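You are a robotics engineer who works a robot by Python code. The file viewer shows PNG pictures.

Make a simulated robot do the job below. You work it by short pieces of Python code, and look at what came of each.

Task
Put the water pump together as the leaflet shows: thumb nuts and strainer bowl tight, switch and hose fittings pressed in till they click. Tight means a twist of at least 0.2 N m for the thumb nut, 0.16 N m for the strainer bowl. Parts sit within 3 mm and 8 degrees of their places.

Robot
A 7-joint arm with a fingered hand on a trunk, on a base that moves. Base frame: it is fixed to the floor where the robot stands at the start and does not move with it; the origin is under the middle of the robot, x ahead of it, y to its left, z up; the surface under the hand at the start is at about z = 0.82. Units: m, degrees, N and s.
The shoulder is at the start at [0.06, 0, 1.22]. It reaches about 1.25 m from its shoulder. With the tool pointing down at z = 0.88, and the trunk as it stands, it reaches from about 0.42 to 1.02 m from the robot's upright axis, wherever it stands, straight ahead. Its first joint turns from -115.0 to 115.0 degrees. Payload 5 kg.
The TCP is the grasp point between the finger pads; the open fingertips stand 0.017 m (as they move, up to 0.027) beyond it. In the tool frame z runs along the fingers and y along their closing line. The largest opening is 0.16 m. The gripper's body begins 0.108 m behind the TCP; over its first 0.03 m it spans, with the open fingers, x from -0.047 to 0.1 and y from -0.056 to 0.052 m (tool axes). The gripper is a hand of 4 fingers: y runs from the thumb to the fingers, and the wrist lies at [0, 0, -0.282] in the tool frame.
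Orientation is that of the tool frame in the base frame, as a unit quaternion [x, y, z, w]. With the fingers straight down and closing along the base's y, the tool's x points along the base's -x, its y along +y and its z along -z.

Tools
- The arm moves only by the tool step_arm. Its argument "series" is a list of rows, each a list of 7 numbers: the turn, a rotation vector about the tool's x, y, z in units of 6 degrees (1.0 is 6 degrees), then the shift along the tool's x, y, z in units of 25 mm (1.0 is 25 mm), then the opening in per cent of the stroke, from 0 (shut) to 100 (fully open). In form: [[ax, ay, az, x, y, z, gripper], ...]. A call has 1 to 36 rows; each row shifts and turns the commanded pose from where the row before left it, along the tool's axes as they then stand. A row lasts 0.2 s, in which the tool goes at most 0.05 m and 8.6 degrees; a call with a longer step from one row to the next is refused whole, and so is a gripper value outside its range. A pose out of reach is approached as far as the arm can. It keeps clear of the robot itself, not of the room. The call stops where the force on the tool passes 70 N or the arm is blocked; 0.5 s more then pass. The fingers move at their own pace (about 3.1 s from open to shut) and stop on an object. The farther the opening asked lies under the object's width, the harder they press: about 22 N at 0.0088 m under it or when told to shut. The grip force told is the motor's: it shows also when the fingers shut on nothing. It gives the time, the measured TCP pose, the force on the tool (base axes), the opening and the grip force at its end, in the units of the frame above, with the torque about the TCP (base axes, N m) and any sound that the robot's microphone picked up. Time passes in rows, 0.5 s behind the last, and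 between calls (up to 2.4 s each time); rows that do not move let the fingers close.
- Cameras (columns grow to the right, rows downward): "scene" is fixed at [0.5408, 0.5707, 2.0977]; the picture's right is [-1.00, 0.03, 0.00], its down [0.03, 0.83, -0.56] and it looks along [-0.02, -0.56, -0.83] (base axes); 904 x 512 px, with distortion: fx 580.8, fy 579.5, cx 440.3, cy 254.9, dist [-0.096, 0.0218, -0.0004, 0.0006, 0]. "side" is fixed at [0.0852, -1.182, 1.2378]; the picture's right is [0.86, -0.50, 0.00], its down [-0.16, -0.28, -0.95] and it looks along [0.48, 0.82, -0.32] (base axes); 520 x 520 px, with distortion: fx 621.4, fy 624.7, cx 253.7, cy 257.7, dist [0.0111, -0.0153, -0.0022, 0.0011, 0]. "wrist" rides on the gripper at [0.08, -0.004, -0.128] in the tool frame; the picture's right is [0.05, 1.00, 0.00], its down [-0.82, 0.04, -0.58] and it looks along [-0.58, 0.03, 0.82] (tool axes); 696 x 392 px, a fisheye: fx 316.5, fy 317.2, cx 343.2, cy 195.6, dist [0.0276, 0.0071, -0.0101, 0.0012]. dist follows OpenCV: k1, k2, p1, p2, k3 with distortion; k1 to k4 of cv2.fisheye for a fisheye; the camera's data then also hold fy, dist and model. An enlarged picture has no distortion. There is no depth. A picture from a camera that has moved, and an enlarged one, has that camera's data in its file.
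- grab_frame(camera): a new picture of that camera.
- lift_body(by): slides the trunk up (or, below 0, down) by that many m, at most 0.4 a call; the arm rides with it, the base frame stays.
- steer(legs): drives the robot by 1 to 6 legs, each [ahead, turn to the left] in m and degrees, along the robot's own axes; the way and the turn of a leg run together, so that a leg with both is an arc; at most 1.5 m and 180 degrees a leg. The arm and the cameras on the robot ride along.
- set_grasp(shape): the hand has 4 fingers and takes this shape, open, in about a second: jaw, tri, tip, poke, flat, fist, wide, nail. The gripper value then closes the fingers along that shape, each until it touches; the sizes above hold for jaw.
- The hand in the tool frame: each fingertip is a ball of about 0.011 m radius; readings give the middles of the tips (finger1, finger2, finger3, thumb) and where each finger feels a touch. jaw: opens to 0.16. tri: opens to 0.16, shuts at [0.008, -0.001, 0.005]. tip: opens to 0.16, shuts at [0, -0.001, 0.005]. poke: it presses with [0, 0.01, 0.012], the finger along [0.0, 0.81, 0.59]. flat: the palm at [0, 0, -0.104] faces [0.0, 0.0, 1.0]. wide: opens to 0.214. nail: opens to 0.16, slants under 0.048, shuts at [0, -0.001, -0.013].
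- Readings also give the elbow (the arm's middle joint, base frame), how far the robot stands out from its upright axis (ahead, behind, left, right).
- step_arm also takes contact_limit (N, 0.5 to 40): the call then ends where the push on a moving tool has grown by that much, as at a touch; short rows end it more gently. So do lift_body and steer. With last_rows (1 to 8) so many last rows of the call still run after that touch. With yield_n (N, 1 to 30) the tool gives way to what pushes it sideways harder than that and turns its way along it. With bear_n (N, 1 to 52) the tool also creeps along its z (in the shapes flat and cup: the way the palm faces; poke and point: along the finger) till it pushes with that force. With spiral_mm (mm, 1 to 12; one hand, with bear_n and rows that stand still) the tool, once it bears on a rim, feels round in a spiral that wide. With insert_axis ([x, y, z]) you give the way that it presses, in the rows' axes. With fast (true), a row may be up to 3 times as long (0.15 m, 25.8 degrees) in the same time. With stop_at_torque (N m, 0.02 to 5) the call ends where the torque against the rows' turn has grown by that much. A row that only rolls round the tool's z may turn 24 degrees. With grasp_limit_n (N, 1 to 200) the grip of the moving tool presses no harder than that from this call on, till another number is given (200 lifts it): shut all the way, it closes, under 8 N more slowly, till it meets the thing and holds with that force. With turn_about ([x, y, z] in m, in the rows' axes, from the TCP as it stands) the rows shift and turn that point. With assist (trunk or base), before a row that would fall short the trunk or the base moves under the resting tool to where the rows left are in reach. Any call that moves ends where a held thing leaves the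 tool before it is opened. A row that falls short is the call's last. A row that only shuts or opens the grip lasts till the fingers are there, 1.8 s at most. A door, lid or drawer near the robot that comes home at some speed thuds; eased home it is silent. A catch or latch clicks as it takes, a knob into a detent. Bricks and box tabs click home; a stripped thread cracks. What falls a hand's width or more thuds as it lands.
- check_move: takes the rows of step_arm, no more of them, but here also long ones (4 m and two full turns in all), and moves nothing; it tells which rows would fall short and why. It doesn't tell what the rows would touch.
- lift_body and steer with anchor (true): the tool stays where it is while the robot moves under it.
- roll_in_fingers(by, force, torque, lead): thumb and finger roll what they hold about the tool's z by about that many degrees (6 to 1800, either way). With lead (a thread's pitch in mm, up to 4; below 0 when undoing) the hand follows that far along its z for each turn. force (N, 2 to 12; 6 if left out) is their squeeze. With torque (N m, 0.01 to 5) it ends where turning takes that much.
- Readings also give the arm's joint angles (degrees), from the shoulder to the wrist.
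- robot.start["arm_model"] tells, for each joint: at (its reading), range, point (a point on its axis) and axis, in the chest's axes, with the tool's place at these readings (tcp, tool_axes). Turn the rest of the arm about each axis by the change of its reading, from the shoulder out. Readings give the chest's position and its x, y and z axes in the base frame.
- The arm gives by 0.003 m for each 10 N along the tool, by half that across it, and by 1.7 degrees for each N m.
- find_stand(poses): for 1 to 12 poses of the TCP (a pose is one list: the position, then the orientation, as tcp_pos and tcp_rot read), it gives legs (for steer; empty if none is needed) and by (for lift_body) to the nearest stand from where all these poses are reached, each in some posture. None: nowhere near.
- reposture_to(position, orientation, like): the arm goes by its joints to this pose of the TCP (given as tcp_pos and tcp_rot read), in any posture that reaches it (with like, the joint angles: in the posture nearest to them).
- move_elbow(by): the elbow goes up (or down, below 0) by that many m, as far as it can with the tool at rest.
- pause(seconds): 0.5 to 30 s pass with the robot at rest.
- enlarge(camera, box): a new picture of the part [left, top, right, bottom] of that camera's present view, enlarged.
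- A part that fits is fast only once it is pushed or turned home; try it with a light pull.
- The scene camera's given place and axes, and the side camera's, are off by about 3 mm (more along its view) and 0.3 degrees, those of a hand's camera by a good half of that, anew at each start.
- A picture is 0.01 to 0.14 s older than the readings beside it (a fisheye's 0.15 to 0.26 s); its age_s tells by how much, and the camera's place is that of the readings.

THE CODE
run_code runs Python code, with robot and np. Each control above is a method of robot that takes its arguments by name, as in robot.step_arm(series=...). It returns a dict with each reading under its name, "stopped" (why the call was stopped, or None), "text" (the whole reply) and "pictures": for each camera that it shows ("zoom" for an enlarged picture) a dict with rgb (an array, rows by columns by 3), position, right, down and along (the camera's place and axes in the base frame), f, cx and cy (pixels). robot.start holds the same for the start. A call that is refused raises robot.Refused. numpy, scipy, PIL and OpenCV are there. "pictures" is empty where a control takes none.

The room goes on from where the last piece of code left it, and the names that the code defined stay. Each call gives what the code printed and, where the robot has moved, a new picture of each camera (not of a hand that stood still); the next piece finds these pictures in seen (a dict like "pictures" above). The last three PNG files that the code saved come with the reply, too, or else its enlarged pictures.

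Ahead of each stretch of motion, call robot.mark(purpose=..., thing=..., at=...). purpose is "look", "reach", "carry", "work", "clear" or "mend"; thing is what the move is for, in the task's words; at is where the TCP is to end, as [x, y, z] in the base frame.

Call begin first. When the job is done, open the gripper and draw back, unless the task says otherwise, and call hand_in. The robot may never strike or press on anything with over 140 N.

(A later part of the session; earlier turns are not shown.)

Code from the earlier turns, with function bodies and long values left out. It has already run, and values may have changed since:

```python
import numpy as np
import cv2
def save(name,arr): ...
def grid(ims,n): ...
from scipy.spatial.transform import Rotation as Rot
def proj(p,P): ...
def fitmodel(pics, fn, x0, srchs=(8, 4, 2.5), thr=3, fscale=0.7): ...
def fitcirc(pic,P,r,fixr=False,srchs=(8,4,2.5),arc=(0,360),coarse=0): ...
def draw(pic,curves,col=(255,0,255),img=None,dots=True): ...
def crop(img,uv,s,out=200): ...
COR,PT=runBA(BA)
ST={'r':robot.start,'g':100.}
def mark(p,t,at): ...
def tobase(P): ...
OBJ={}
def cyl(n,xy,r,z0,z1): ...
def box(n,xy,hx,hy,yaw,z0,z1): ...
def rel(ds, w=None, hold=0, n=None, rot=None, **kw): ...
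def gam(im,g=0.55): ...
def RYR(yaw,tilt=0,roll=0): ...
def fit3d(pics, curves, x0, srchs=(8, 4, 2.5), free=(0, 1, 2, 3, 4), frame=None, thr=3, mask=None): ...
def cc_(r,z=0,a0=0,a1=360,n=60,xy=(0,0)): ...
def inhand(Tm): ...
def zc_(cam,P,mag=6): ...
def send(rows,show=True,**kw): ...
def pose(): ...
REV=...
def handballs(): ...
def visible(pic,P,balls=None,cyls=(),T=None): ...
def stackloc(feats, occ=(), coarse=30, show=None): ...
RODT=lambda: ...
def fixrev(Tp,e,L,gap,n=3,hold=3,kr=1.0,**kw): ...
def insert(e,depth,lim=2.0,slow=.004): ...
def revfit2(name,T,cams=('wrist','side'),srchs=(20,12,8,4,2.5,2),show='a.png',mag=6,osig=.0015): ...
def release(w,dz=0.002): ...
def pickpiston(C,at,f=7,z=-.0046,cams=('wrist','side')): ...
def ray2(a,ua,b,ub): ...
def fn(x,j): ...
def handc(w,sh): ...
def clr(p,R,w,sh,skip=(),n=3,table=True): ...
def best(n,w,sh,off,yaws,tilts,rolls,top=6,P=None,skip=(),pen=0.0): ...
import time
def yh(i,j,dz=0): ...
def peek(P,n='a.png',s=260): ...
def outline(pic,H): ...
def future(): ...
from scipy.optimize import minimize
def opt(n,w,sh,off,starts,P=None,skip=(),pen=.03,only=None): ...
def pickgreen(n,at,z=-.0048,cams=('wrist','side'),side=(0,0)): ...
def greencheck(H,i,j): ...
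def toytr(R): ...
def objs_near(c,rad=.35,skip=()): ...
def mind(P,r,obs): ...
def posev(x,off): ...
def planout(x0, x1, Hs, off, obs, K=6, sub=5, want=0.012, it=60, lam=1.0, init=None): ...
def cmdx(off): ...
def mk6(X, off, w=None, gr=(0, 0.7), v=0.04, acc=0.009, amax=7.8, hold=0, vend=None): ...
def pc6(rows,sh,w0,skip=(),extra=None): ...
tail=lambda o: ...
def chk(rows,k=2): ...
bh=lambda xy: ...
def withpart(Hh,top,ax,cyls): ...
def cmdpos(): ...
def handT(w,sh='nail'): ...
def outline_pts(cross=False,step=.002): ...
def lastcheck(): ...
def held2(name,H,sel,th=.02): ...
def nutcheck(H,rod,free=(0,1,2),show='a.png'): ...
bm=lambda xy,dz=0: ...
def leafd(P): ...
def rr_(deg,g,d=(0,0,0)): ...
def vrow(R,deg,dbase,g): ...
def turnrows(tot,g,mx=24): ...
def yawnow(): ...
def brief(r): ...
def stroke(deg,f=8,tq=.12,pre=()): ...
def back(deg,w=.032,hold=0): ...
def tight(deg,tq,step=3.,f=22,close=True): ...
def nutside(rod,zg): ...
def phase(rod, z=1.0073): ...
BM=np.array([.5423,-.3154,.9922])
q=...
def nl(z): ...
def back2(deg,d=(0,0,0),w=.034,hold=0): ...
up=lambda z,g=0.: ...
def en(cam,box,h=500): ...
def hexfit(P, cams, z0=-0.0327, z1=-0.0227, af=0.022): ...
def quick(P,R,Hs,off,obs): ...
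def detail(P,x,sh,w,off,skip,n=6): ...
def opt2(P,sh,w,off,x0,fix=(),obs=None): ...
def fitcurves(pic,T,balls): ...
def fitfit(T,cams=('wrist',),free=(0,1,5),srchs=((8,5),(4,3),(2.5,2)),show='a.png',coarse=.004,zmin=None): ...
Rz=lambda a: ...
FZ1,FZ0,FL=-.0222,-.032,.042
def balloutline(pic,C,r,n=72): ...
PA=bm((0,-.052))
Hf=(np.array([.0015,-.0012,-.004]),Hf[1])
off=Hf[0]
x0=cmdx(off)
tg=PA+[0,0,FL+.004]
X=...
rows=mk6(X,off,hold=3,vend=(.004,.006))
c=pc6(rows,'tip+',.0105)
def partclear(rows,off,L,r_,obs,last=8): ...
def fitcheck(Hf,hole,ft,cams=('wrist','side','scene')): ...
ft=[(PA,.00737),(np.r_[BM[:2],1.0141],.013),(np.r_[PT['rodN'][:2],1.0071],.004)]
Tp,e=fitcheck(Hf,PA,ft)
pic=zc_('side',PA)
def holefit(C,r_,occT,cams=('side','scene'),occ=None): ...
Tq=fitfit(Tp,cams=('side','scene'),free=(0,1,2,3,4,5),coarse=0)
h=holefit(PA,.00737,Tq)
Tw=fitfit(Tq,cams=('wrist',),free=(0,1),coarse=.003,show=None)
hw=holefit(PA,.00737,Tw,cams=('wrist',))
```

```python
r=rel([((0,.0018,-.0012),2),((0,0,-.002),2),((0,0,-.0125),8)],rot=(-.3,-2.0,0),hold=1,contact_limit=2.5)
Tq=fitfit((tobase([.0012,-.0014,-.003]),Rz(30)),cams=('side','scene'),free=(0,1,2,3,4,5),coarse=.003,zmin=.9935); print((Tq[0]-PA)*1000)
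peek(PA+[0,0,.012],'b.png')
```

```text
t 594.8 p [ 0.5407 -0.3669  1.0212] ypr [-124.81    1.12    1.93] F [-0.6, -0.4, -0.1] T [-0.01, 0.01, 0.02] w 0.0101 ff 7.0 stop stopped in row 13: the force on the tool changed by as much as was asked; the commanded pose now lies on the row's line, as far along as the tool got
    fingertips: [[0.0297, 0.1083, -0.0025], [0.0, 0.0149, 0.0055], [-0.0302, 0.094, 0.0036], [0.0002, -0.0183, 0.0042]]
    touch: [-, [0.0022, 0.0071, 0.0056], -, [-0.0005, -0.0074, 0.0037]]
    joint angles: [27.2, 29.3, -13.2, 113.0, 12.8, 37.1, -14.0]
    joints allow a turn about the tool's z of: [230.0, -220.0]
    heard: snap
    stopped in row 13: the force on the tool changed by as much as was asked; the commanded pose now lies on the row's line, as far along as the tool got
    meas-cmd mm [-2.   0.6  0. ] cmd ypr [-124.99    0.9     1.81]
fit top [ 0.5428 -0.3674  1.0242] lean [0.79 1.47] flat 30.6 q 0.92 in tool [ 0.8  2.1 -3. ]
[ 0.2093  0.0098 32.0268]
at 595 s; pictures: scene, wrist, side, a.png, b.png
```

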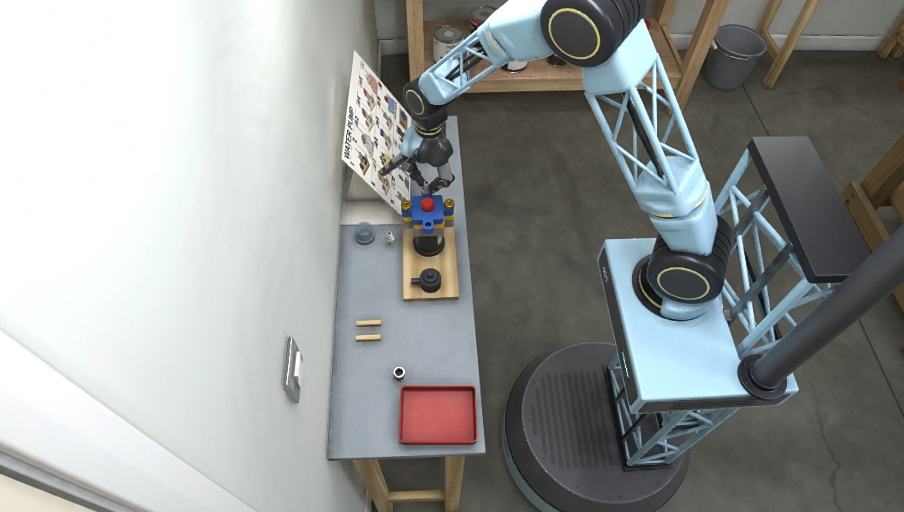

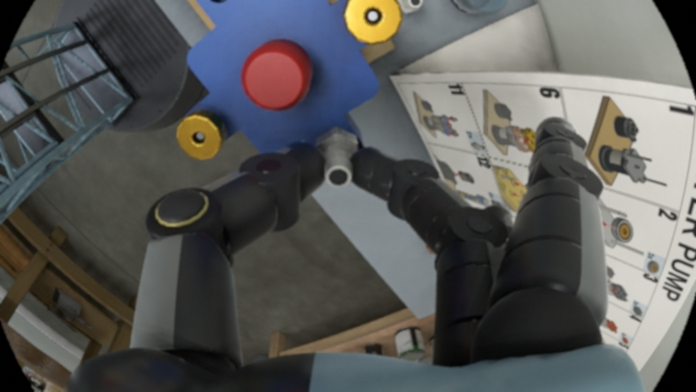

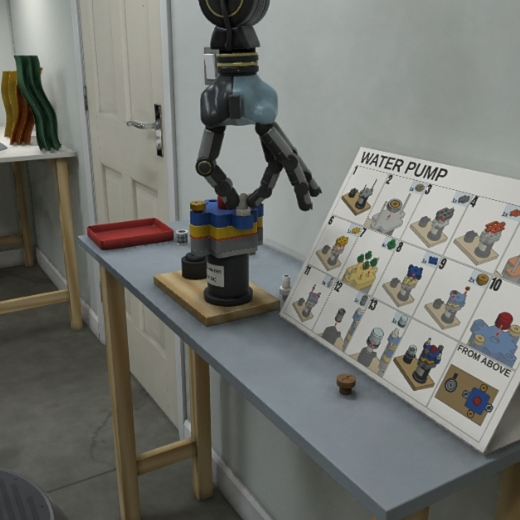

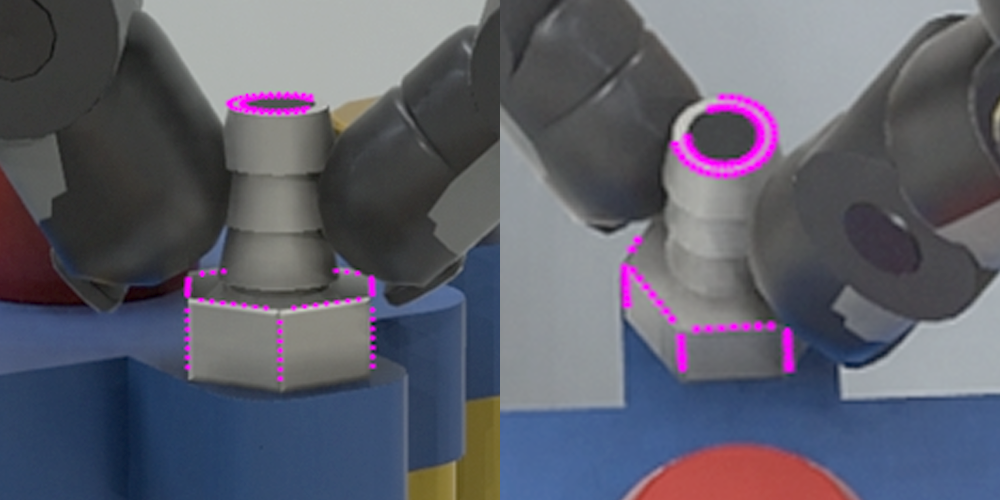

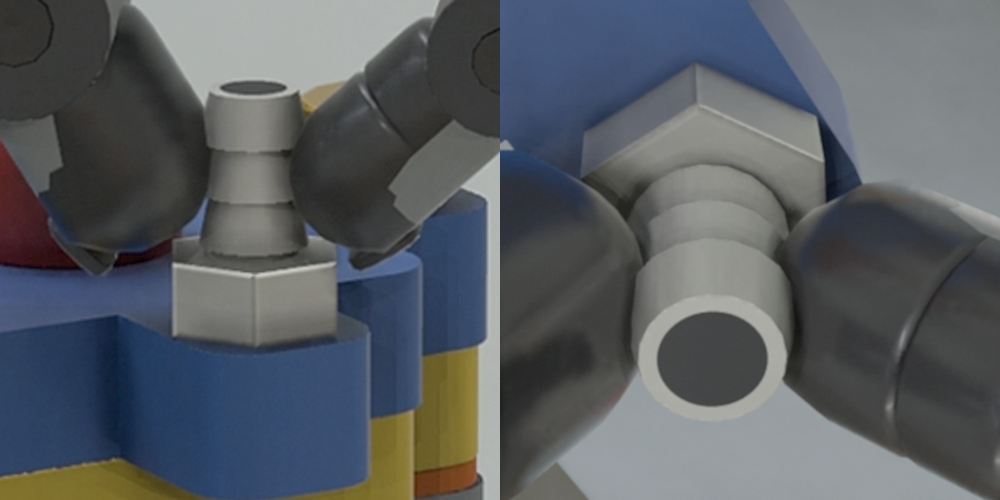

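```python
mark('work','hose fitting',pose()[0]+[0,0,.001])
ST['cmd']=(cmdpos(),ST['cmd'][1])
r=rel([((0,0,.0022),3)],hold=2)
Tq=fitfit((PA+[0,0,.032],Rz(30)),cams=('side','scene'),free=(0,1,2),coarse=0,zmin=.9935); print((Tq[0]-PA)*1000)
```

```text
t 595.8 p [ 0.5432 -0.3683  1.0214] ypr [-124.66    1.08    1.92] F [-0.4, -0.2, -3.9] T [-0.04, -0.01, 0.03] w 0.0095 ff 6.9 stop None
    mean force: [0.07, -0.17, -3.69]
    fingertips: [[0.0297, 0.1083, -0.0025], [0.0, 0.0149, 0.0055], [-0.0302, 0.094, 0.0036], [0.0002, -0.0183, 0.0042]]
    touch: [-, [0.0022, 0.0071, 0.0063], -, [-0.0002, -0.0063, 0.0037]]
    joint angles: [27.2, 29.3, -13.2, 113.0, 12.8, 37.1, -14.0]
    joints allow a turn about the tool's z of: [230.0, -220.0]
    meas-cmd mm [ 0.5 -1.4 -1.2] cmd ypr [-124.99    0.9     1.81]
fit top [ 0.5428 -0.3674  1.0243] lean [0. 0.] flat 30.0 q 0.85 in tool [ 0.6 -0.8 -2.9]
[ 0.1748 -0.0101 32.053 ]
at 596 s; pictures: scene, wrist, side, a.png
```

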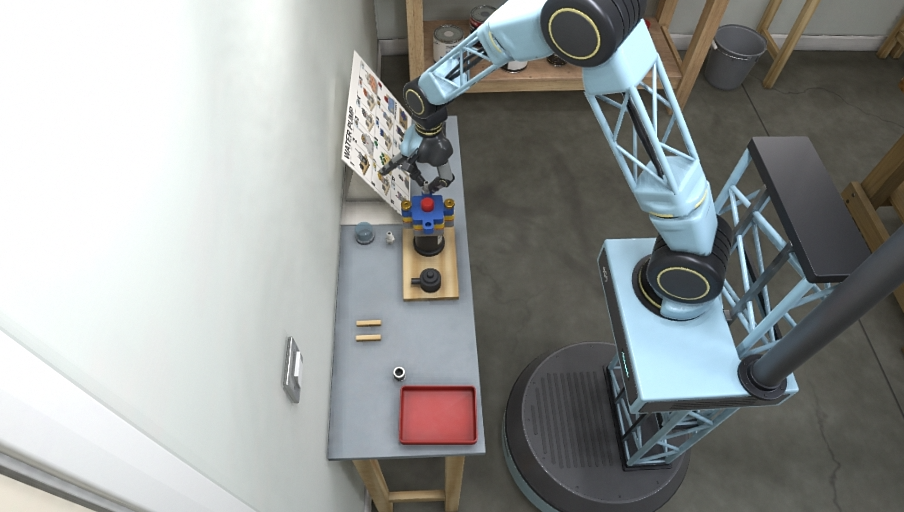

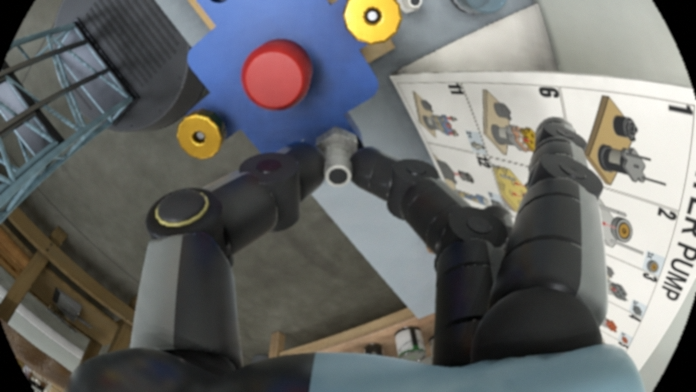

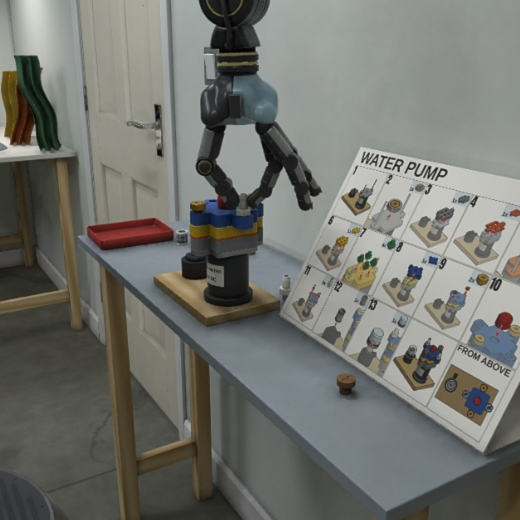

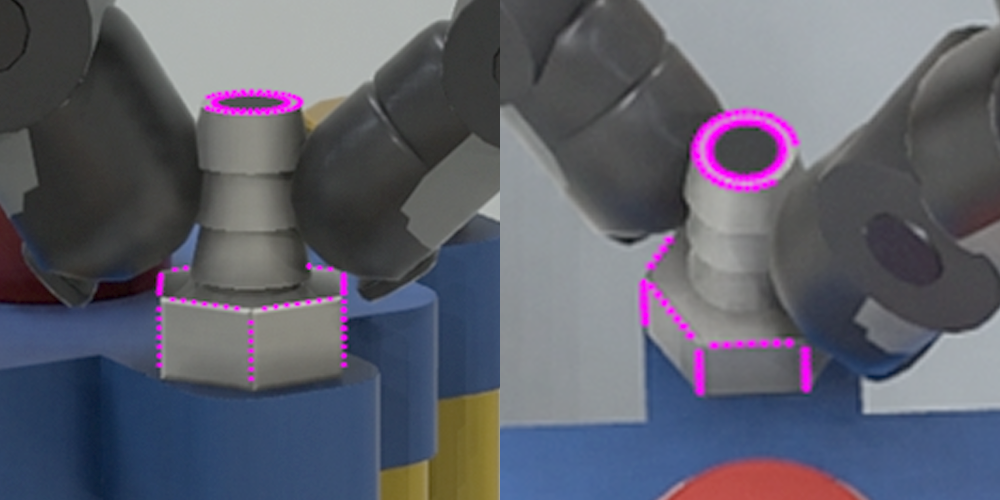

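```python
OBJ['fitA']=[]; cyl('fitA',PA,.0127,.9923,1.0023); cyl('fitA',PA,.0072,.9923,1.0243)
PT['fitB'][2]=.8617
TB=fitfit((PT['fitB'],Rz(8)),cams=('scene','side'),free=(0,1,2,5),coarse=.002)
obsB=objs_near(PT['fitB'],skip=['fitB']); obsB2=objs_near(PT['fitB'])
OFFF=(0.0007,-.0014,.005)
PG=np.r_[TB[0][:2],TB[0][2]-.008]
for ro in (-4,-2,0,2,4):
    x=opt2(PG,'tip+',.020,OFFF,(19.5,-14,ro),fix=(2,),obs=obsB); print(x,detail(PG,x,'tip+',.020,OFFF,['fitB'],7))
for dz in (0,.012,.024,.04,.06,.09,.12):
    print(dz,detail(PG+[0,0,dz],(19.5,-14,0),'tip+',.026,OFFF,['fitB'],4))
```

```text
fit top [ 0.6452 -0.3357  0.8622] lean [0. 0.] flat 16.0 q 0.8 in tool [ 81.8  59.9 162.9]
[ 28.1 -15.   -4. ] [(4.3, 'blue', (28, 32, -125)), (4.4, 'base', (-30, 110, -3)), (4.5, 'nutF', (86, -4, -135)), (6.6, 'grey', (34, 83, -66)), (7.0, 'flange', (34, 83, -66)), (7.3, 'yellow', (30, 43, -107)), (8.1, 'orange', (30, 45, -102))]
[ 26.7 -15.9  -2. ] [(8.2, 'grey', (34, 83, -66)), (8.2, 'nutF', (86, -4, -135)), (8.2, 'wall', (0, 0, -282)), (8.6, 'blue', (28, 32, -125)), (8.7, 'base', (-30, 110, -3)), (9.3, 'orange', (30, 56, -89)), (9.4, 'yellow', (30, 45, -102))]
[ 21. -14.   0.] [(9.2, 'blue', (86, -4, -135)), (9.2, 'wall', (0, 0, -282)), (9.8, 'nutF', (86, -4, -135)), (9.8, 'orange', (30, 56, -89)), (9.9, 'grey', (30, 56, -89)), (9.9, 'yellow', (30, 51, -99)), (13.8, 'leaf', (4, -60, -52))]
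[ 19.1 -13.2   2. ] [(8.7, 'blue', (86, -4, -135)), (8.7, 'orange', (30, 56, -89)), (8.9, 'grey', (30, 56, -89)), (8.9, 'yellow', (30, 51, -99)), (9.0, 'wall', (0, 0, -282)), (10.4, 'leaf', (28, -36, -125)), (11.2, 'nutF', (28, 32, -125))]
[ 18.1 -12.3   4. ] [(6.7, 'leaf', (28, -36, -125)), (6.9, 'orange', (30, 56, -89)), (7.3, 'yellow', (30, 56, -89)), (7.4, 'grey', (30, 56, -89)), (7.5, 'blue', (30, 51, -99)), (9.9, 'wall', (0, 0, -282)), (10.5, 'nutF', (28, 32, -125))]
0 [(8.6, 'nutF', (86, -4, -135)), (8.6, 'wall', (0, 0, -282)), (8.7, 'blue', (86, -4, -135)), (11.2, 'grey', (30, 56, -89))]
0.012 [(6.4, 'leaf', (4, -62, -53)), (8.6, 'wall', (0, 0, -282)), (9.7, 'blue', (30, 51, -99)), (11.3, 'yellow', (30, 51, -99))]
0.024 [(0.8, 'leaf', (4, -62, -53)), (8.6, 'wall', (0, 0, -282)), (9.7, 'blue', (30, 51, -99)), (12.2, 'yellow', (30, 56, -89))]
0.04 [(-5.8, 'leaf', (4, -62, -53)), (8.6, 'wall', (0, 0, -282)), (10.1, 'blue', (30, 56, -89)), (14.8, 'nutF', (30, 43, -107))]
0.06 [(-8.4, 'leaf', (4, -62, -53)), (8.6, 'wall', (0, 0, -282)), (14.4, 'grey', (30, 95, -3)), (14.5, 'flange', (30, 95, 4))]
0.09 [(-2.9, 'leaf', (-4, -62, -53)), (8.6, 'wall', (0, 0, -282)), (13.1, 'grey', (30, 95, 4)), (13.1, 'orange', (30, 95, 4))]
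0.12 [(8.6, 'wall', (0, 0, -282)), (9.5, 'leaf', (-4, -62, -53)), (12.2, 'blue', (30, 95, 4)), (15.6, 'yellow', (30, 95, 4))]
at 596 s; pictures: a.png
```

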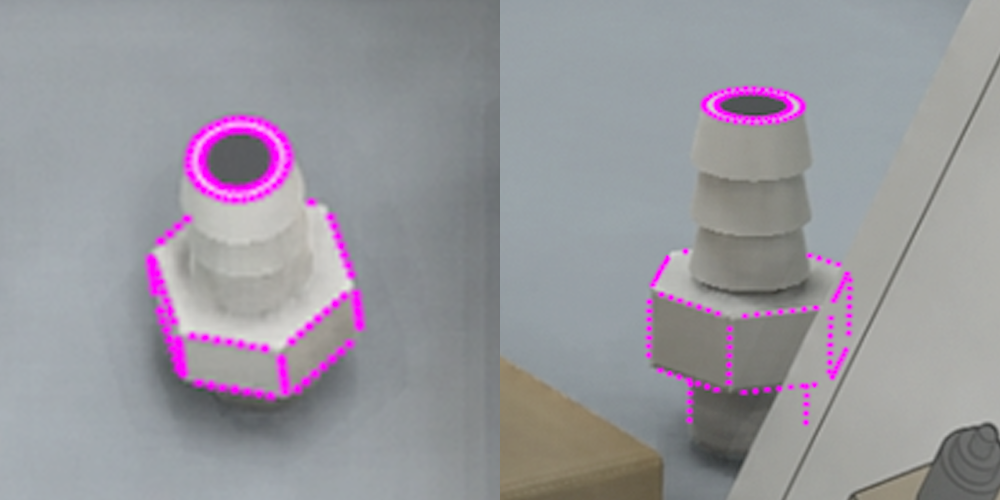

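```python
E=np.array([.587,-.397,.82])+np.linspace(0,1,25)[:,None]*np.array([.156,0,.265]); ims=[]
for cam in ('scene','side','wrist'):
    row=[]
    for t in (2,8,14):
        pic=zc_(cam,E[t],4); row.append(gam(crop(draw(pic,[E]),proj(pic,E[t])[0],.07*pic['f']/np.linalg.norm(E[t]-pic['position']),400),.8))
    ims.append(np.hstack(row))
save('a.png',np.vstack(ims))
```

```text
at 596 s; pictures: a.png
```

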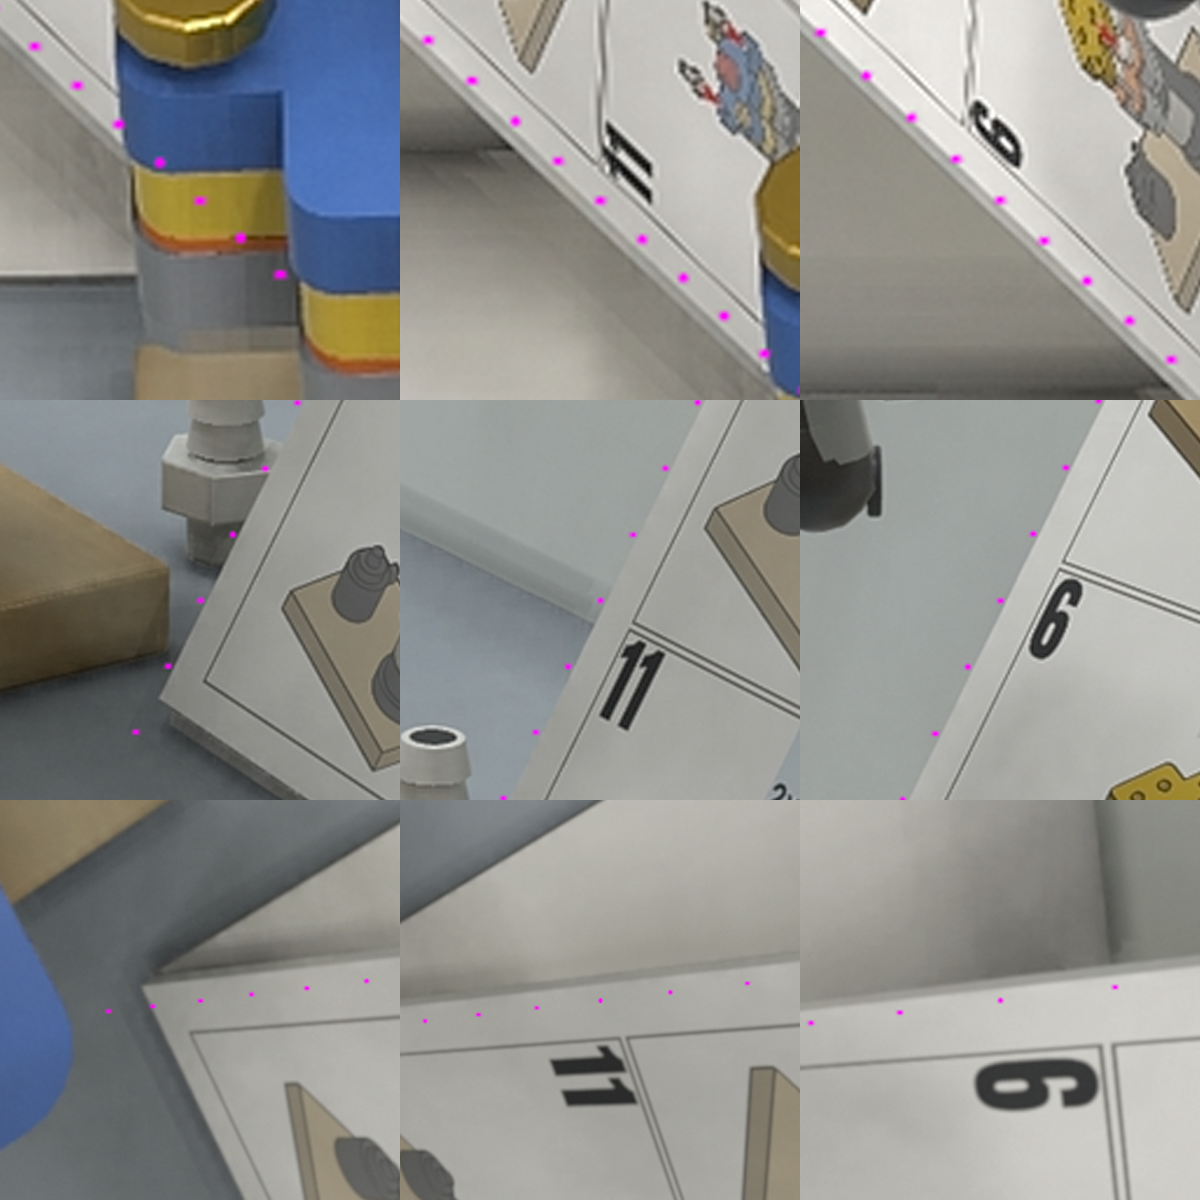

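```python
pics=[];Es=[]
for cam,ts in (('scene',(8,14,19)),('side',(6,11,16,20)),('wrist',(4,10,16))):
    for t in ts: pics.append(zc_(cam,E[t],4)); Es.append(np.linspace(t-1.8,t+1.8,15)/24)
def fn(x,j):
    u=Es[j][:,None]; P=np.array([.587+x[0],-.397+x[1],.82])+u*np.array([.156+x[2],x[3],.265]); return P,np.tile(np.array([.156,0,.265])/.3075,(len(u),1))
x,q=fitmodel(pics,fn,np.array([.004,.002,0,0.]),((6,4),(4,3),(3,2)),thr=1.2); print(x*1000,q)
save('a.png',grid([gam(crop(draw(p_,[fn(x,j)[0]]),proj(p_,fn(x,j)[0][7])[0],.06*p_['f']/np.linalg.norm(fn(x,j)[0][7]-p_['position']),300),.8) for j,p_ in enumerate(pics)],5))
```

```text
Traceback (most recent call last):
  File "code259", line 6, in <module>
    x,q=fitmodel(pics,fn,np.array([.004,.002,0,0.]),((6,4),(4,3),(3,2)),thr=1.2); print(x*1000,q)
        ~~~~~~~~^^^^^^^^^^^^^^^^^^^^^^^^^^^^^^^^^^^^^^^^^^^^^^^^^^^^^^^^^^^^^^^^
  File "code7", line 28, in fitmodel
    n=np.stack([t[:,1],-t[:,0]],1); e,g=edges(pic,uv,n,s); w=np.clip((g-thr)/6,0,1)
                                        ~~~~~^^^^^^^^^^^^
  File "code7", line 9, in edges
    t=np.arange(-srch,srch+.01,0.25)
                ^^^^^
TypeError: bad operand type for unary -: 'tuple'
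at 596 s; pictures: 1822_zoom.png, 1823_zoom.png, 1824_zoom.png
```

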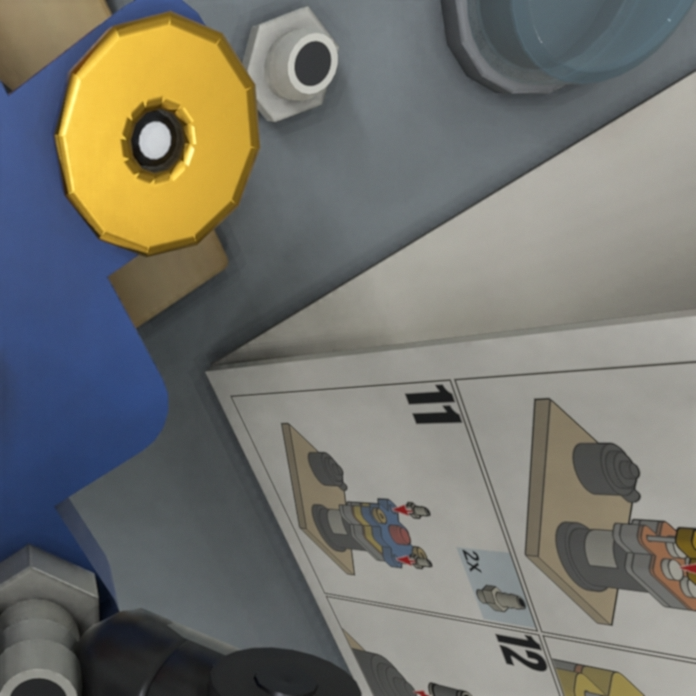

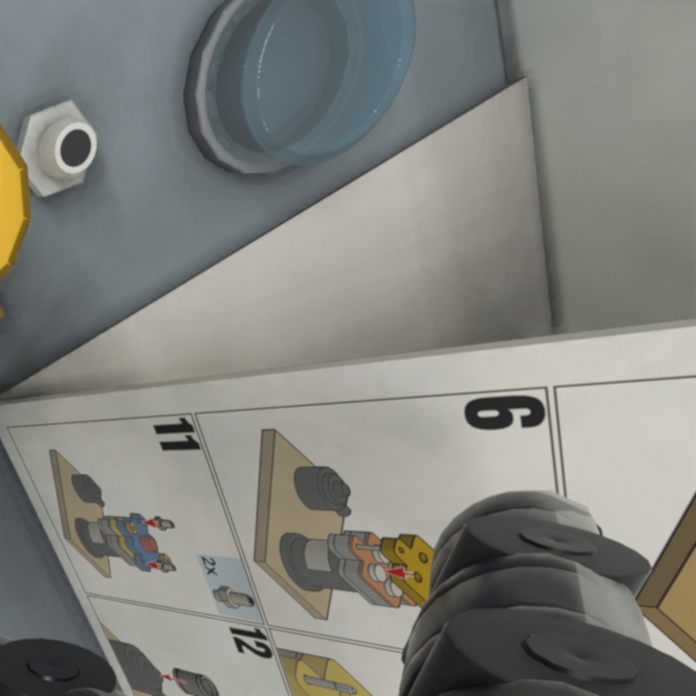

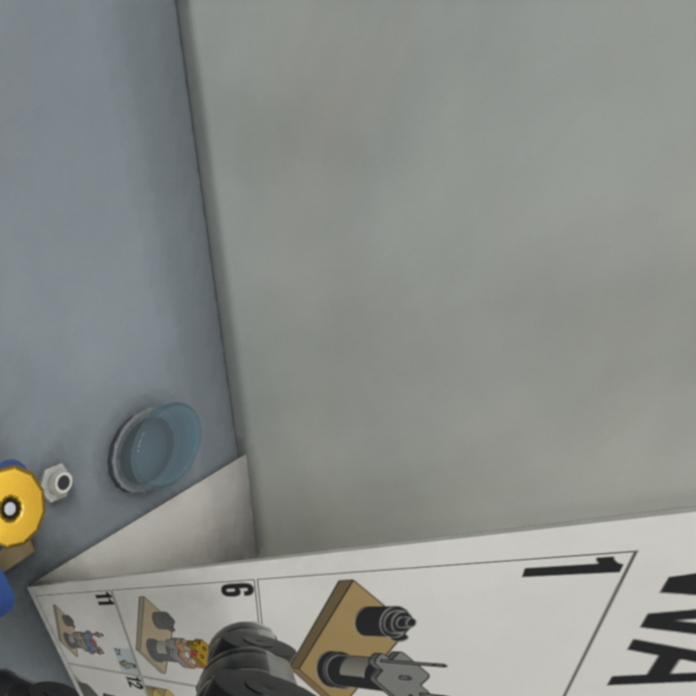

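```python
x,q=fitmodel(pics,fn,np.array([.004,.002,0,0.]),(8,5,3),thr=1.2); print(x*1000,q)
save('a.png',grid([gam(crop(draw(p_,[fn(x,j)[0]]),proj(p_,fn(x,j)[0][7])[0],.06*p_['f']/np.linalg.norm(fn(x,j)[0][7]-p_['position']),300),.8) for j,p_ in enumerate(pics)],5))
```

```text
[ 3.6986  2.1787 -2.7632 -2.6137] 0.7
at 596 s; pictures: a.png
```

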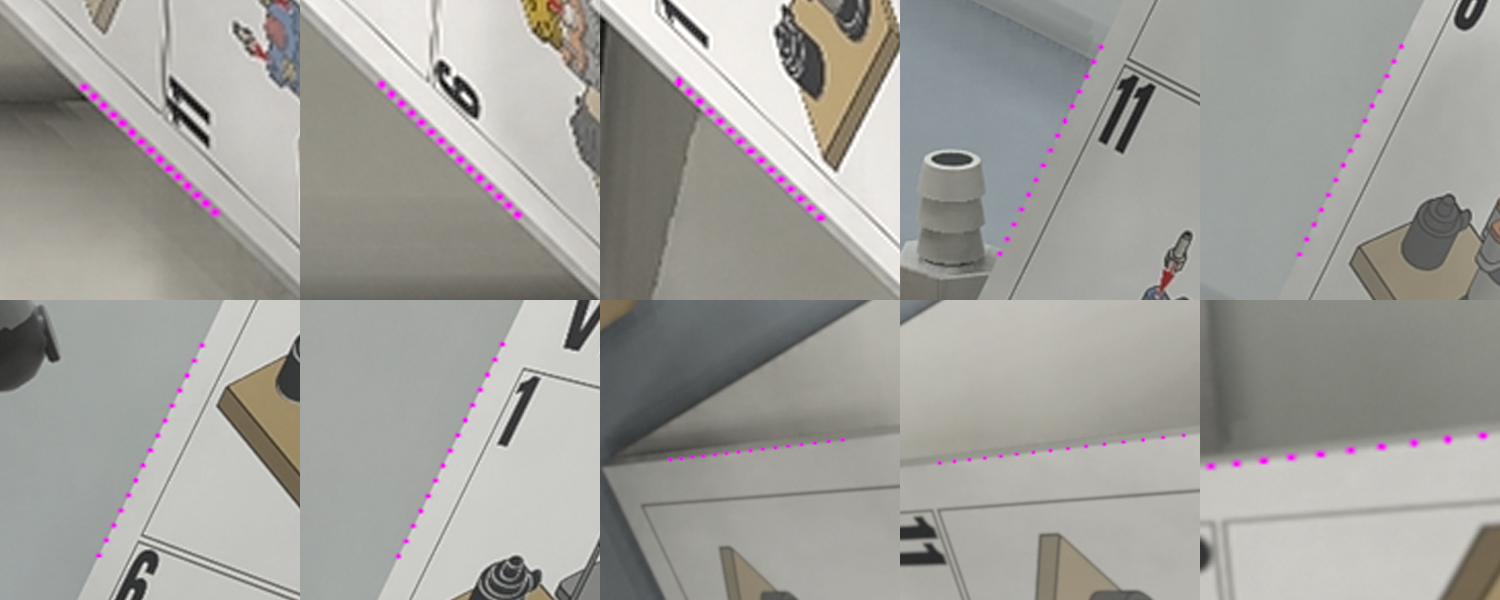

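```python
def leafd(P):
    P=P.copy(); P[:,0]-=.0135*np.clip((P[:,1]+.825)/.427,0,1)
    a=np.array([.5795,.82]);b=np.array([.7335,1.085]);q=P[:,[0,2]]; t=np.clip((q-a)@(b-a)/((b-a)@(b-a)),0,1); dd=np.linalg.norm(q-a-t[:,None]*(b-a),axis=1)-.0022
    behind=((q-a)@np.array([b[1]-a[1],-(b[0]-a[0])])>0)&(P[:,2]<1.085); d2=np.maximum(dd,0); d2[behind]=0; dd=np.maximum(dd,0)
    return np.minimum(np.hypot(dd,np.maximum(0,np.maximum(P[:,1]+.3945,-.825-P[:,1]))),np.hypot(d2,np.maximum(0,np.maximum(P[:,1]+.475,-.825-P[:,1]))))
OBJ['foot']=[]; box('foot',(.688,-.47),.094,.076,0,.8195,.824)
obsB=objs_near(PT['fitB'],skip=['fitB']); obsB2=objs_near(PT['fitB'])
PT['fitB']=np.array([.6452,-.3357,.862]); PG=PT['fitB']-[0,0,.0082]
xg=np.r_[PG,20.5,-14,0]; print(detail(PG,xg[3:],'tip+',.022,OFFF,['fitB'],7))
# best hover pose
Hs=handc(.024,'tip+')
def fh(v): return -quick(PG+[v[0]/1000,v[1]/1000,.021],RYR(*v[2:]),Hs,OFFF,obsB)*1000+.05*np.hypot(v[0],v[1])**2
rh=minimize(fh,[0,2,21,-14,-1],method='Nelder-Mead',options=dict(initial_simplex=np.array([0,2,21,-14,-1.])+np.vstack([np.zeros(5),np.eye(5)*2]),maxfev=400)); print(rh.x)
xh=np.r_[PG+[rh.x[0]/1000,rh.x[1]/1000,.021],rh.x[2:]]; print(detail(xh[:3],xh[3:],'tip+',.024,OFFF,[],7))
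for u in np.linspace(0,1,5): x_=xg+(xh-xg)*u; print(np.round(x_,4),detail(x_[:3],x_[3:],'tip+',.024,OFFF,[],4))
```

```text
[(8.8, 'blue', (86, -4, -135)), (9.0, 'wall', (0, 0, -282)), (9.2, 'leaf', (4, -61, -52)), (9.3, 'nutF', (86, -4, -135)), (10.3, 'grey', (30, 56, -89)), (10.3, 'orange', (30, 56, -89)), (10.4, 'yellow', (30, 51, -99))]
[  3.9164   3.814   28.1109 -15.7396  -4.7562]
[(9.0, 'fitB', (0, -25, 4)), (12.2, 'grey', (30, 81, -53)), (12.2, 'leaf', (4, -61, -53)), (12.2, 'wall', (0, 0, -282)), (12.4, 'nutF', (86, -4, -135)), (12.8, 'flange', (30, 86, -44)), (12.9, 'blue', (28, 32, -125))]
[  0.6452  -0.3357   0.8538  20.5    -14.       0.    ] [(3.4, 'fitB', (0, -25, 4)), (8.8, 'blue', (86, -4, -135)), (9.0, 'wall', (0, 0, -282)), (9.1, 'leaf', (4, -61, -53))]
[  0.6462  -0.3347   0.859   22.4027 -14.4349  -1.1891] [(3.0, 'fitB', (0, -25, 4)), (8.0, 'nutF', (86, -4, -135)), (9.1, 'wall', (0, 0, -282)), (9.3, 'leaf', (4, -61, -53))]
[  0.6472  -0.3338   0.8643  24.3055 -14.8698  -2.3781] [(3.2, 'fitB', (0, -25, 4)), (8.2, 'nutF', (86, -4, -135)), (9.6, 'wall', (0, 0, -282)), (9.9, 'leaf', (4, -61, -53))]
[  0.6481  -0.3328   0.8696  26.2082 -15.3047  -3.5672] [(5.4, 'fitB', (0, -25, 4)), (9.7, 'nutF', (86, -4, -135)), (10.7, 'wall', (0, 0, -282)), (10.8, 'leaf', (4, -61, -53))]
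[  0.6491  -0.3319   0.8748  28.1109 -15.7396  -4.7562] [(9.0, 'fitB', (0, -25, 4)), (12.2, 'grey', (30, 81, -53)), (12.2, 'leaf', (4, -61, -53)), (12.2, 'wall', (0, 0, -282))]
at 596 s; pictures: none, as the robot has not moved
```

```python
Hs=handc(.023,'tip+')
def fh(v): return -min(quick(PG+u*np.array([v[0]/1000,v[1]/1000,.021]),RYR(*v[2:]),Hs,OFFF,obsB) for u in(0,.33,.66,1))*1000+.04*np.hypot(v[0],v[1])**2
rh=minimize(fh,[1,2,23,-14.5,-1],method='Nelder-Mead',options=dict(initial_simplex=np.array([1,2,23,-14.5,-1.])+np.vstack([np.zeros(5),np.eye(5)*1.5]),maxfev=500)); print(rh.x,rh.fun)
xg=np.r_[PG,rh.x[2:]]; xh=np.r_[PG+[rh.x[0]/1000,rh.x[1]/1000,.021],rh.x[2:]]
for u in np.linspace(0,1,4): x_=xg+(xh-xg)*u; print(np.round(x_,4),detail(x_[:3],x_[3:],'tip+',.024,OFFF,[],4))
xs=cmdx(OFFF); xu=xs+[0,0,.026,0,0,0]; print(xs)
xm=np.array([.62,-.305,1.07,5,-5,0])
init=np.array([xh,xh+[0,.012,.025,0,0,0],xh+[0,.02,.06,0,0,0],xh+[0,.022,.10,-2,0,0],xh+[-.003,.022,.145,-6,3,1],xh+[-.012,.025,.185,-12,7,1],xm])
t0=time.time(); Xo,To=planout(xh,xm,Hs,OFFF,obsB2,K=6,init=init,want=.016); print(time.time()-t0); print(np.round(Xo,4))
for x_ in To[::2]: print(np.round(x_,3),detail(x_[:3],x_[3:],'tip+',.024,OFFF,[],3))
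```

```text
[  0.5882   2.3371  26.7631 -15.7922  -2.0372] -7.891594511033876
[  0.6452  -0.3357   0.8538  26.7631 -15.7922  -2.0372] [(3.4, 'fitB', (0, -25, 4)), (8.1, 'grey', (34, 83, -66)), (8.1, 'nutF', (86, -4, -135)), (8.3, 'blue', (28, 32, -125))]
[  0.6454  -0.3349   0.8608  26.7631 -15.7922  -2.0372] [(2.8, 'fitB', (0, -25, 4)), (8.4, 'blue', (30, 45, -102)), (8.5, 'grey', (34, 83, -66)), (8.5, 'wall', (0, 0, -282))]
[  0.6456  -0.3341   0.8678  26.7631 -15.7922  -2.0372] [(3.9, 'fitB', (0, -25, 4)), (8.3, 'wall', (0, 0, -282)), (9.0, 'blue', (30, 45, -102)), (9.2, 'grey', (34, 83, -66))]
[  0.6458  -0.3334   0.8748  26.7631 -15.7922  -2.0372] [(7.6, 'fitB', (0, -25, 4)), (8.0, 'leaf', (4, -61, -53)), (8.1, 'wall', (0, 0, -282)), (9.6, 'blue', (30, 45, -102))]
[   0.5422   -0.3656    1.0175 -125.0142   -0.9017    1.8103]
77.13422870635986
[[  0.6458  -0.3334   0.8748  26.7631 -15.7922  -2.0372]
 [  0.6533  -0.3088   0.9143  29.6127 -13.3534  -7.1531]
 [  0.6483  -0.3116   0.9422  26.5839 -13.9374  -3.9501]
 [  0.6454  -0.3095   0.9788  24.1383 -13.3832  -2.8701]
 [  0.6397  -0.3095   1.0144  19.6075 -11.9689  -1.4519]
 [  0.6312  -0.3077   1.0451  13.1085  -8.9889  -0.6457]
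 [  0.62    -0.305    1.07     5.      -5.       0.    ]]
[  0.646  -0.333   0.875  26.763 -15.792  -2.037] [(7.6, 'fitB', (0, -25, 4)), (8.0, 'leaf', (4, -61, -53)), (8.1, 'wall', (0, 0, -282))]
[  0.652  -0.317   0.894  29.191 -14.106  -5.988] [(20.6, 'wall', (0, 0, -282)), (20.9, 'leaf', (4, -61, -53)), (21.6, 'blue', (30, 66, -76))]
[  0.653  -0.31    0.908  29.804 -13.425  -7.249] [(25.2, 'wall', (0, 0, -282)), (26.6, 'blue', (30, 66, -76)), (27.9, 'strainer', (30, 123, -13))]
[  0.653  -0.309   0.92   29.186 -13.403  -6.725] [(24.2, 'wall', (0, 0, -282)), (28.1, 'blue', (30, 91, -47)), (28.6, 'leaf', (4, -61, -53))]
[  0.651  -0.31    0.931  27.918 -13.689  -5.323] [(20.6, 'wall', (0, 0, -282)), (24.4, 'blue', (34, 107, -35)), (25.5, 'leaf', (4, -61, -53))]
[  0.648  -0.312   0.942  26.584 -13.937  -3.95 ] [(17.5, 'wall', (0, 0, -282)), (21.9, 'blue', (30, 96, -24)), (23.4, 'leaf', (4, -61, -53))]
[  0.647  -0.311   0.956  25.596 -13.88   -3.275] [(16.8, 'wall', (0, 0, -282)), (19.1, 'blue', (30, 95, -3)), (23.3, 'orange', (0, 22, 6))]
[  0.646  -0.31    0.971  24.693 -13.58   -3.011] [(17.9, 'wall', (0, 0, -282)), (18.0, 'blue', (30, 95, 4)), (23.4, 'yellow', (0, 22, 6))]
[  0.645  -0.309   0.986  23.454 -13.174  -2.652] [(19.3, 'blue', (30, 95, 4)), (19.5, 'wall', (0, 0, -282)), (25.1, 'yellow', (0, 22, 6))]
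[  0.642  -0.309   1.001  21.724 -12.676  -2.056] [(21.2, 'blue', (0, 22, 6)), (21.8, 'wall', (0, 0, -282)), (25.6, 'nutF', (0, 22, 6))]
[  0.64   -0.31    1.014  19.607 -11.969  -1.452] [(24.5, 'nutF', (0, 22, 6)), (25.2, 'blue', (0, 22, 6)), (25.6, 'wall', (0, 0, -282))]
[  0.637  -0.309   1.027  17.205 -10.965  -1.027] [(27.5, 'nutF', (0, 22, 6)), (31.7, 'wall', (0, 0, -282)), (32.9, 'blue', (0, 22, 6))]
[ 0.633 -0.308  1.039 14.539 -9.699 -0.752] [(33.8, 'nutF', (0, 22, 6)), (40.0, 'wall', (0, 0, -282)), (42.1, 'blue', (0, 22, 6))]
[ 0.629 -0.307  1.051 11.614 -8.238 -0.545] [(41.0, 'nutF', (0, -25, 4)), (49.9, 'wall', (0, 0, -282)), (50.1, 'rodF', (0, -25, 4))]
[ 0.625 -0.306  1.061  8.433 -6.65  -0.322] [(47.1, 'nutF', (0, -25, 4)), (55.1, 'rodF', (0, -25, 4)), (60.2, 'blue', (0, -25, 4))]
[ 0.62  -0.305  1.07   5.    -5.     0.   ] [(53.4, 'nutF', (0, -25, 4)), (60.4, 'rodF', (0, -25, 4)), (67.3, 'blue', (0, -25, 4))]
at 596 s; pictures: none, as the robot has not moved
```

```python
mark('clear','hose fitting',ST['cmd'][0]+[0,0,.03])
r=send([[0,0,0,0,0,0,.026/.0016]],show=False,grasp_limit_n=200); brief(r)
ST['cmd']=(cmdpos(),ST['cmd'][1])
xs=cmdx(OFFF); xu=xs+[0,0,.026,0,0,0]
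X=[xs,xu,[.565,-.345,1.072,-88,0,0],[.602,-.315,1.078,-28,-2,0],[.631,-.308,1.045,12,-9,-.6],[.645,-.3095,.98,24,-13.4,-2.9],[.652,-.310,.922,28,-13.6,-5.5]]
rows=mk6(X,OFFF,w=.024,hold=3,v=.03,amax=8.2); rows=[rw[:6]+[.026/.0016] for rw in rows]; c=pc6(rows,'tip',.026); c2=pc6(rows,'tip+',.026); print(len(rows),c,c2)
print(robot.check_move(series=rows[:36])['text'][:200])
```

```text
t 597.5 yaw -124.7 p [0.5439, -0.3664, 1.0221] F [0.2, -0.4, 0.0] T [0.03, 0.03, 0.02] w 0.0258 ff 0.2 touch None stop None []
28 [(5.0, 'fitA', 0), (14.5, 'red', 0), (17.2, 'blue', 0), (18.8, 'wall', 21), (23.8, 'yellow', 21), (24.5, 'leaflet', 23)] [(5.0, 'fitA', 0), (14.5, 'red', 0), (17.2, 'blue', 0), (18.8, 'wall', 21), (23.8, 'yellow', 21), (24.5, 'leaflet', 23)]
every row is in reach
fingertips at the last pose, as now bent (base frame): [[0.57, -0.208, 0.936], [0.64, -0.287, 0.917], [0.622, -0.181, 0.922], [0.664, -0.331, 0.925]]
at 598 s; pictures: scene, wrist, side
```

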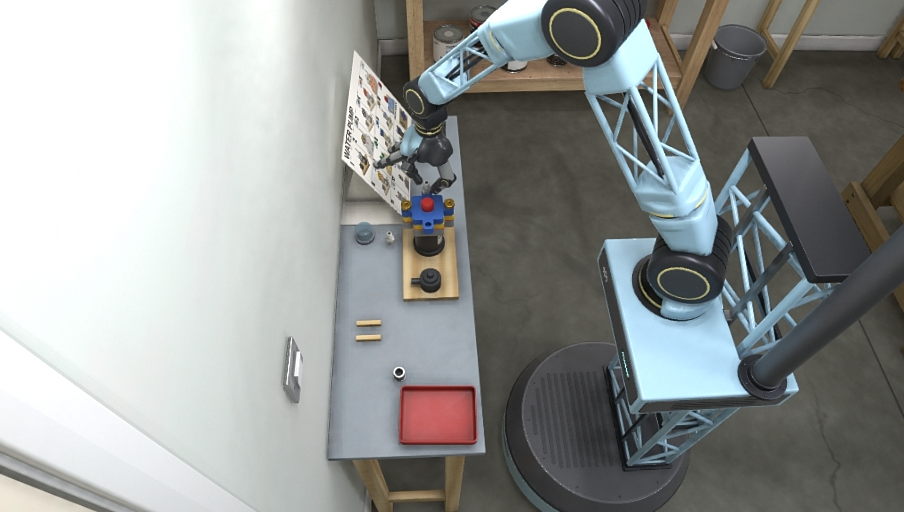

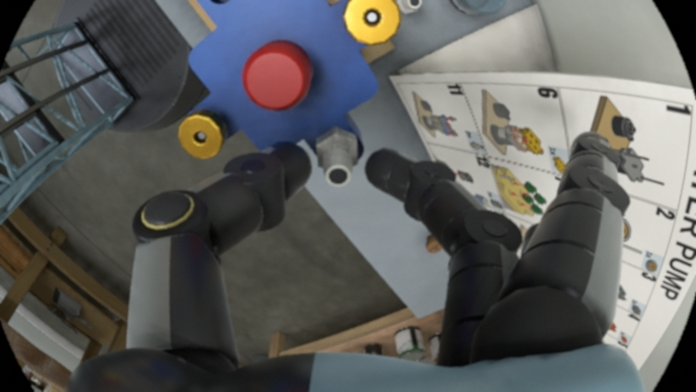

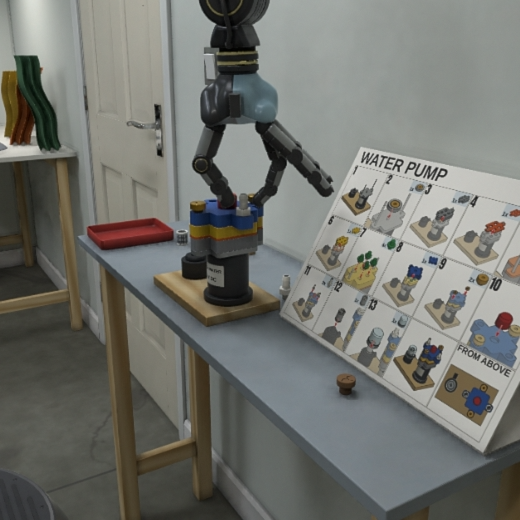

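```python
mark('reach','hose fitting',posev(xg,OFFF)[0])
r=send(rows)
Tw=fitfit((PT['fitB'],Rz(16)),cams=('wrist',),free=(0,1),coarse=.005)
print(Tw[0]-PT['fitB'])
```

```text
t 603.2 p [ 0.6524 -0.3065  0.9244] ypr [26.85 13.07 -5.71] F [0.3, 0.5, -0.2] T [0.02, -0.01, 0.0] w 0.0258 ff 0.0 stop None
    mean force: [0.19, 0.25, -0.22]
    fingertips: [[0.0297, 0.1251, -0.0147], [0.0002, 0.024, 0.0074], [-0.0301, 0.1251, -0.0149], [0.0009, -0.0261, 0.0041]]
    joint angles: [29.3, 44.9, 10.4, 99.8, -30.5, 44.4, -115.6]
    joints allow a turn about the tool's z of: [360.0, -80.0]
    meas-cmd mm [-0.4  1.  -2.2] cmd ypr [26.67 13.54 -5.66]
fit top [ 0.6458 -0.3354  0.862 ] lean [0. 0.] flat 16.0 q 0.93 in tool [  4.3 -16.2  67. ]
[0.0006 0.0003 0.    ]
at 603 s; pictures: scene, wrist, side, a.png
```

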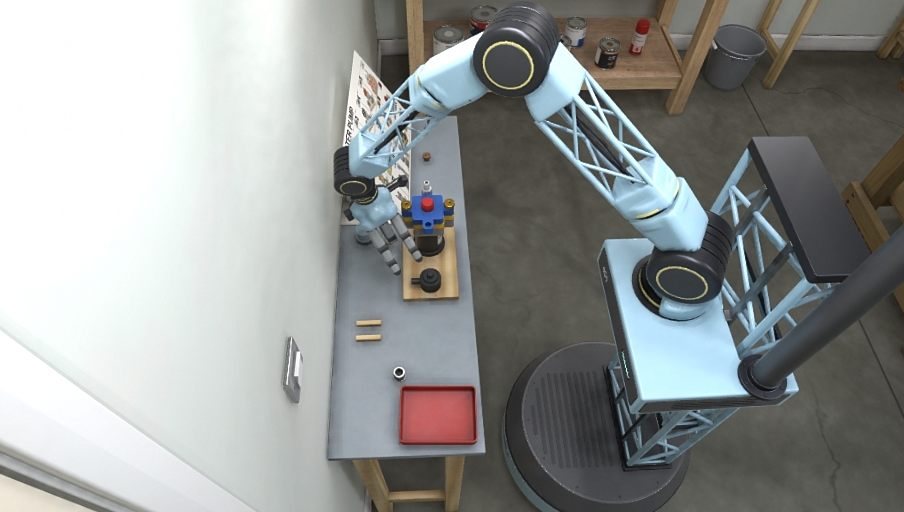

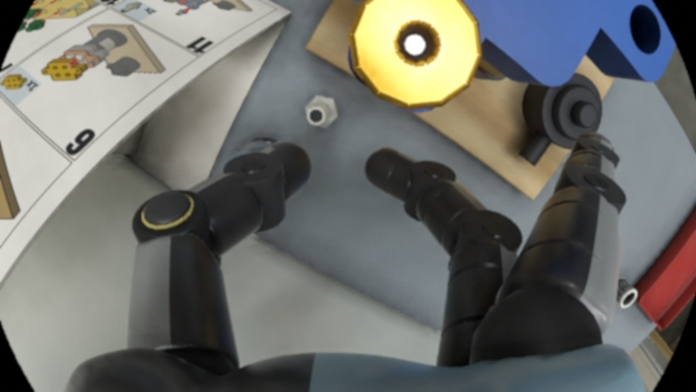

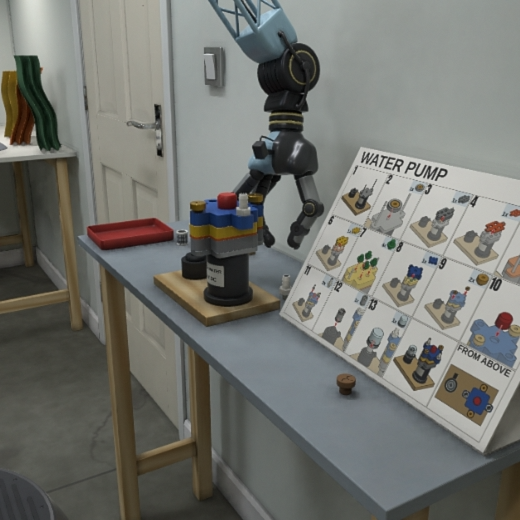

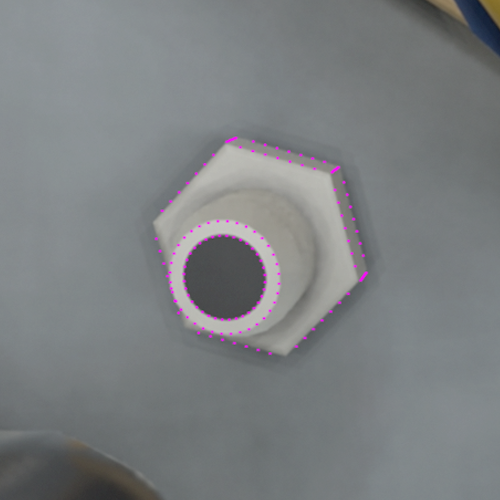

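```python
H=handc(.026,'tip'); p,R=pose(); W=H[:,:3]@R.T+p
sel=list(range(len(H)-27,len(H)))
ims=[]
for cam,C,m in (('side',tobase([.04,0,-.13]),4),('scene',tobase([.04,0,-.13]),6),('scene',tobase([0,0,-.26]),5)):
    pic=zc_(cam,C,m); ims.append(cv2.resize(gam(draw(pic,[balloutline(pic,W[i],H[i,3],40) for i in sel[-5:]+sel[:18:1]]),.7),(660,660)))
save('a.png',np.hstack(ims))
```

```text
at 603 s; pictures: a.png
```

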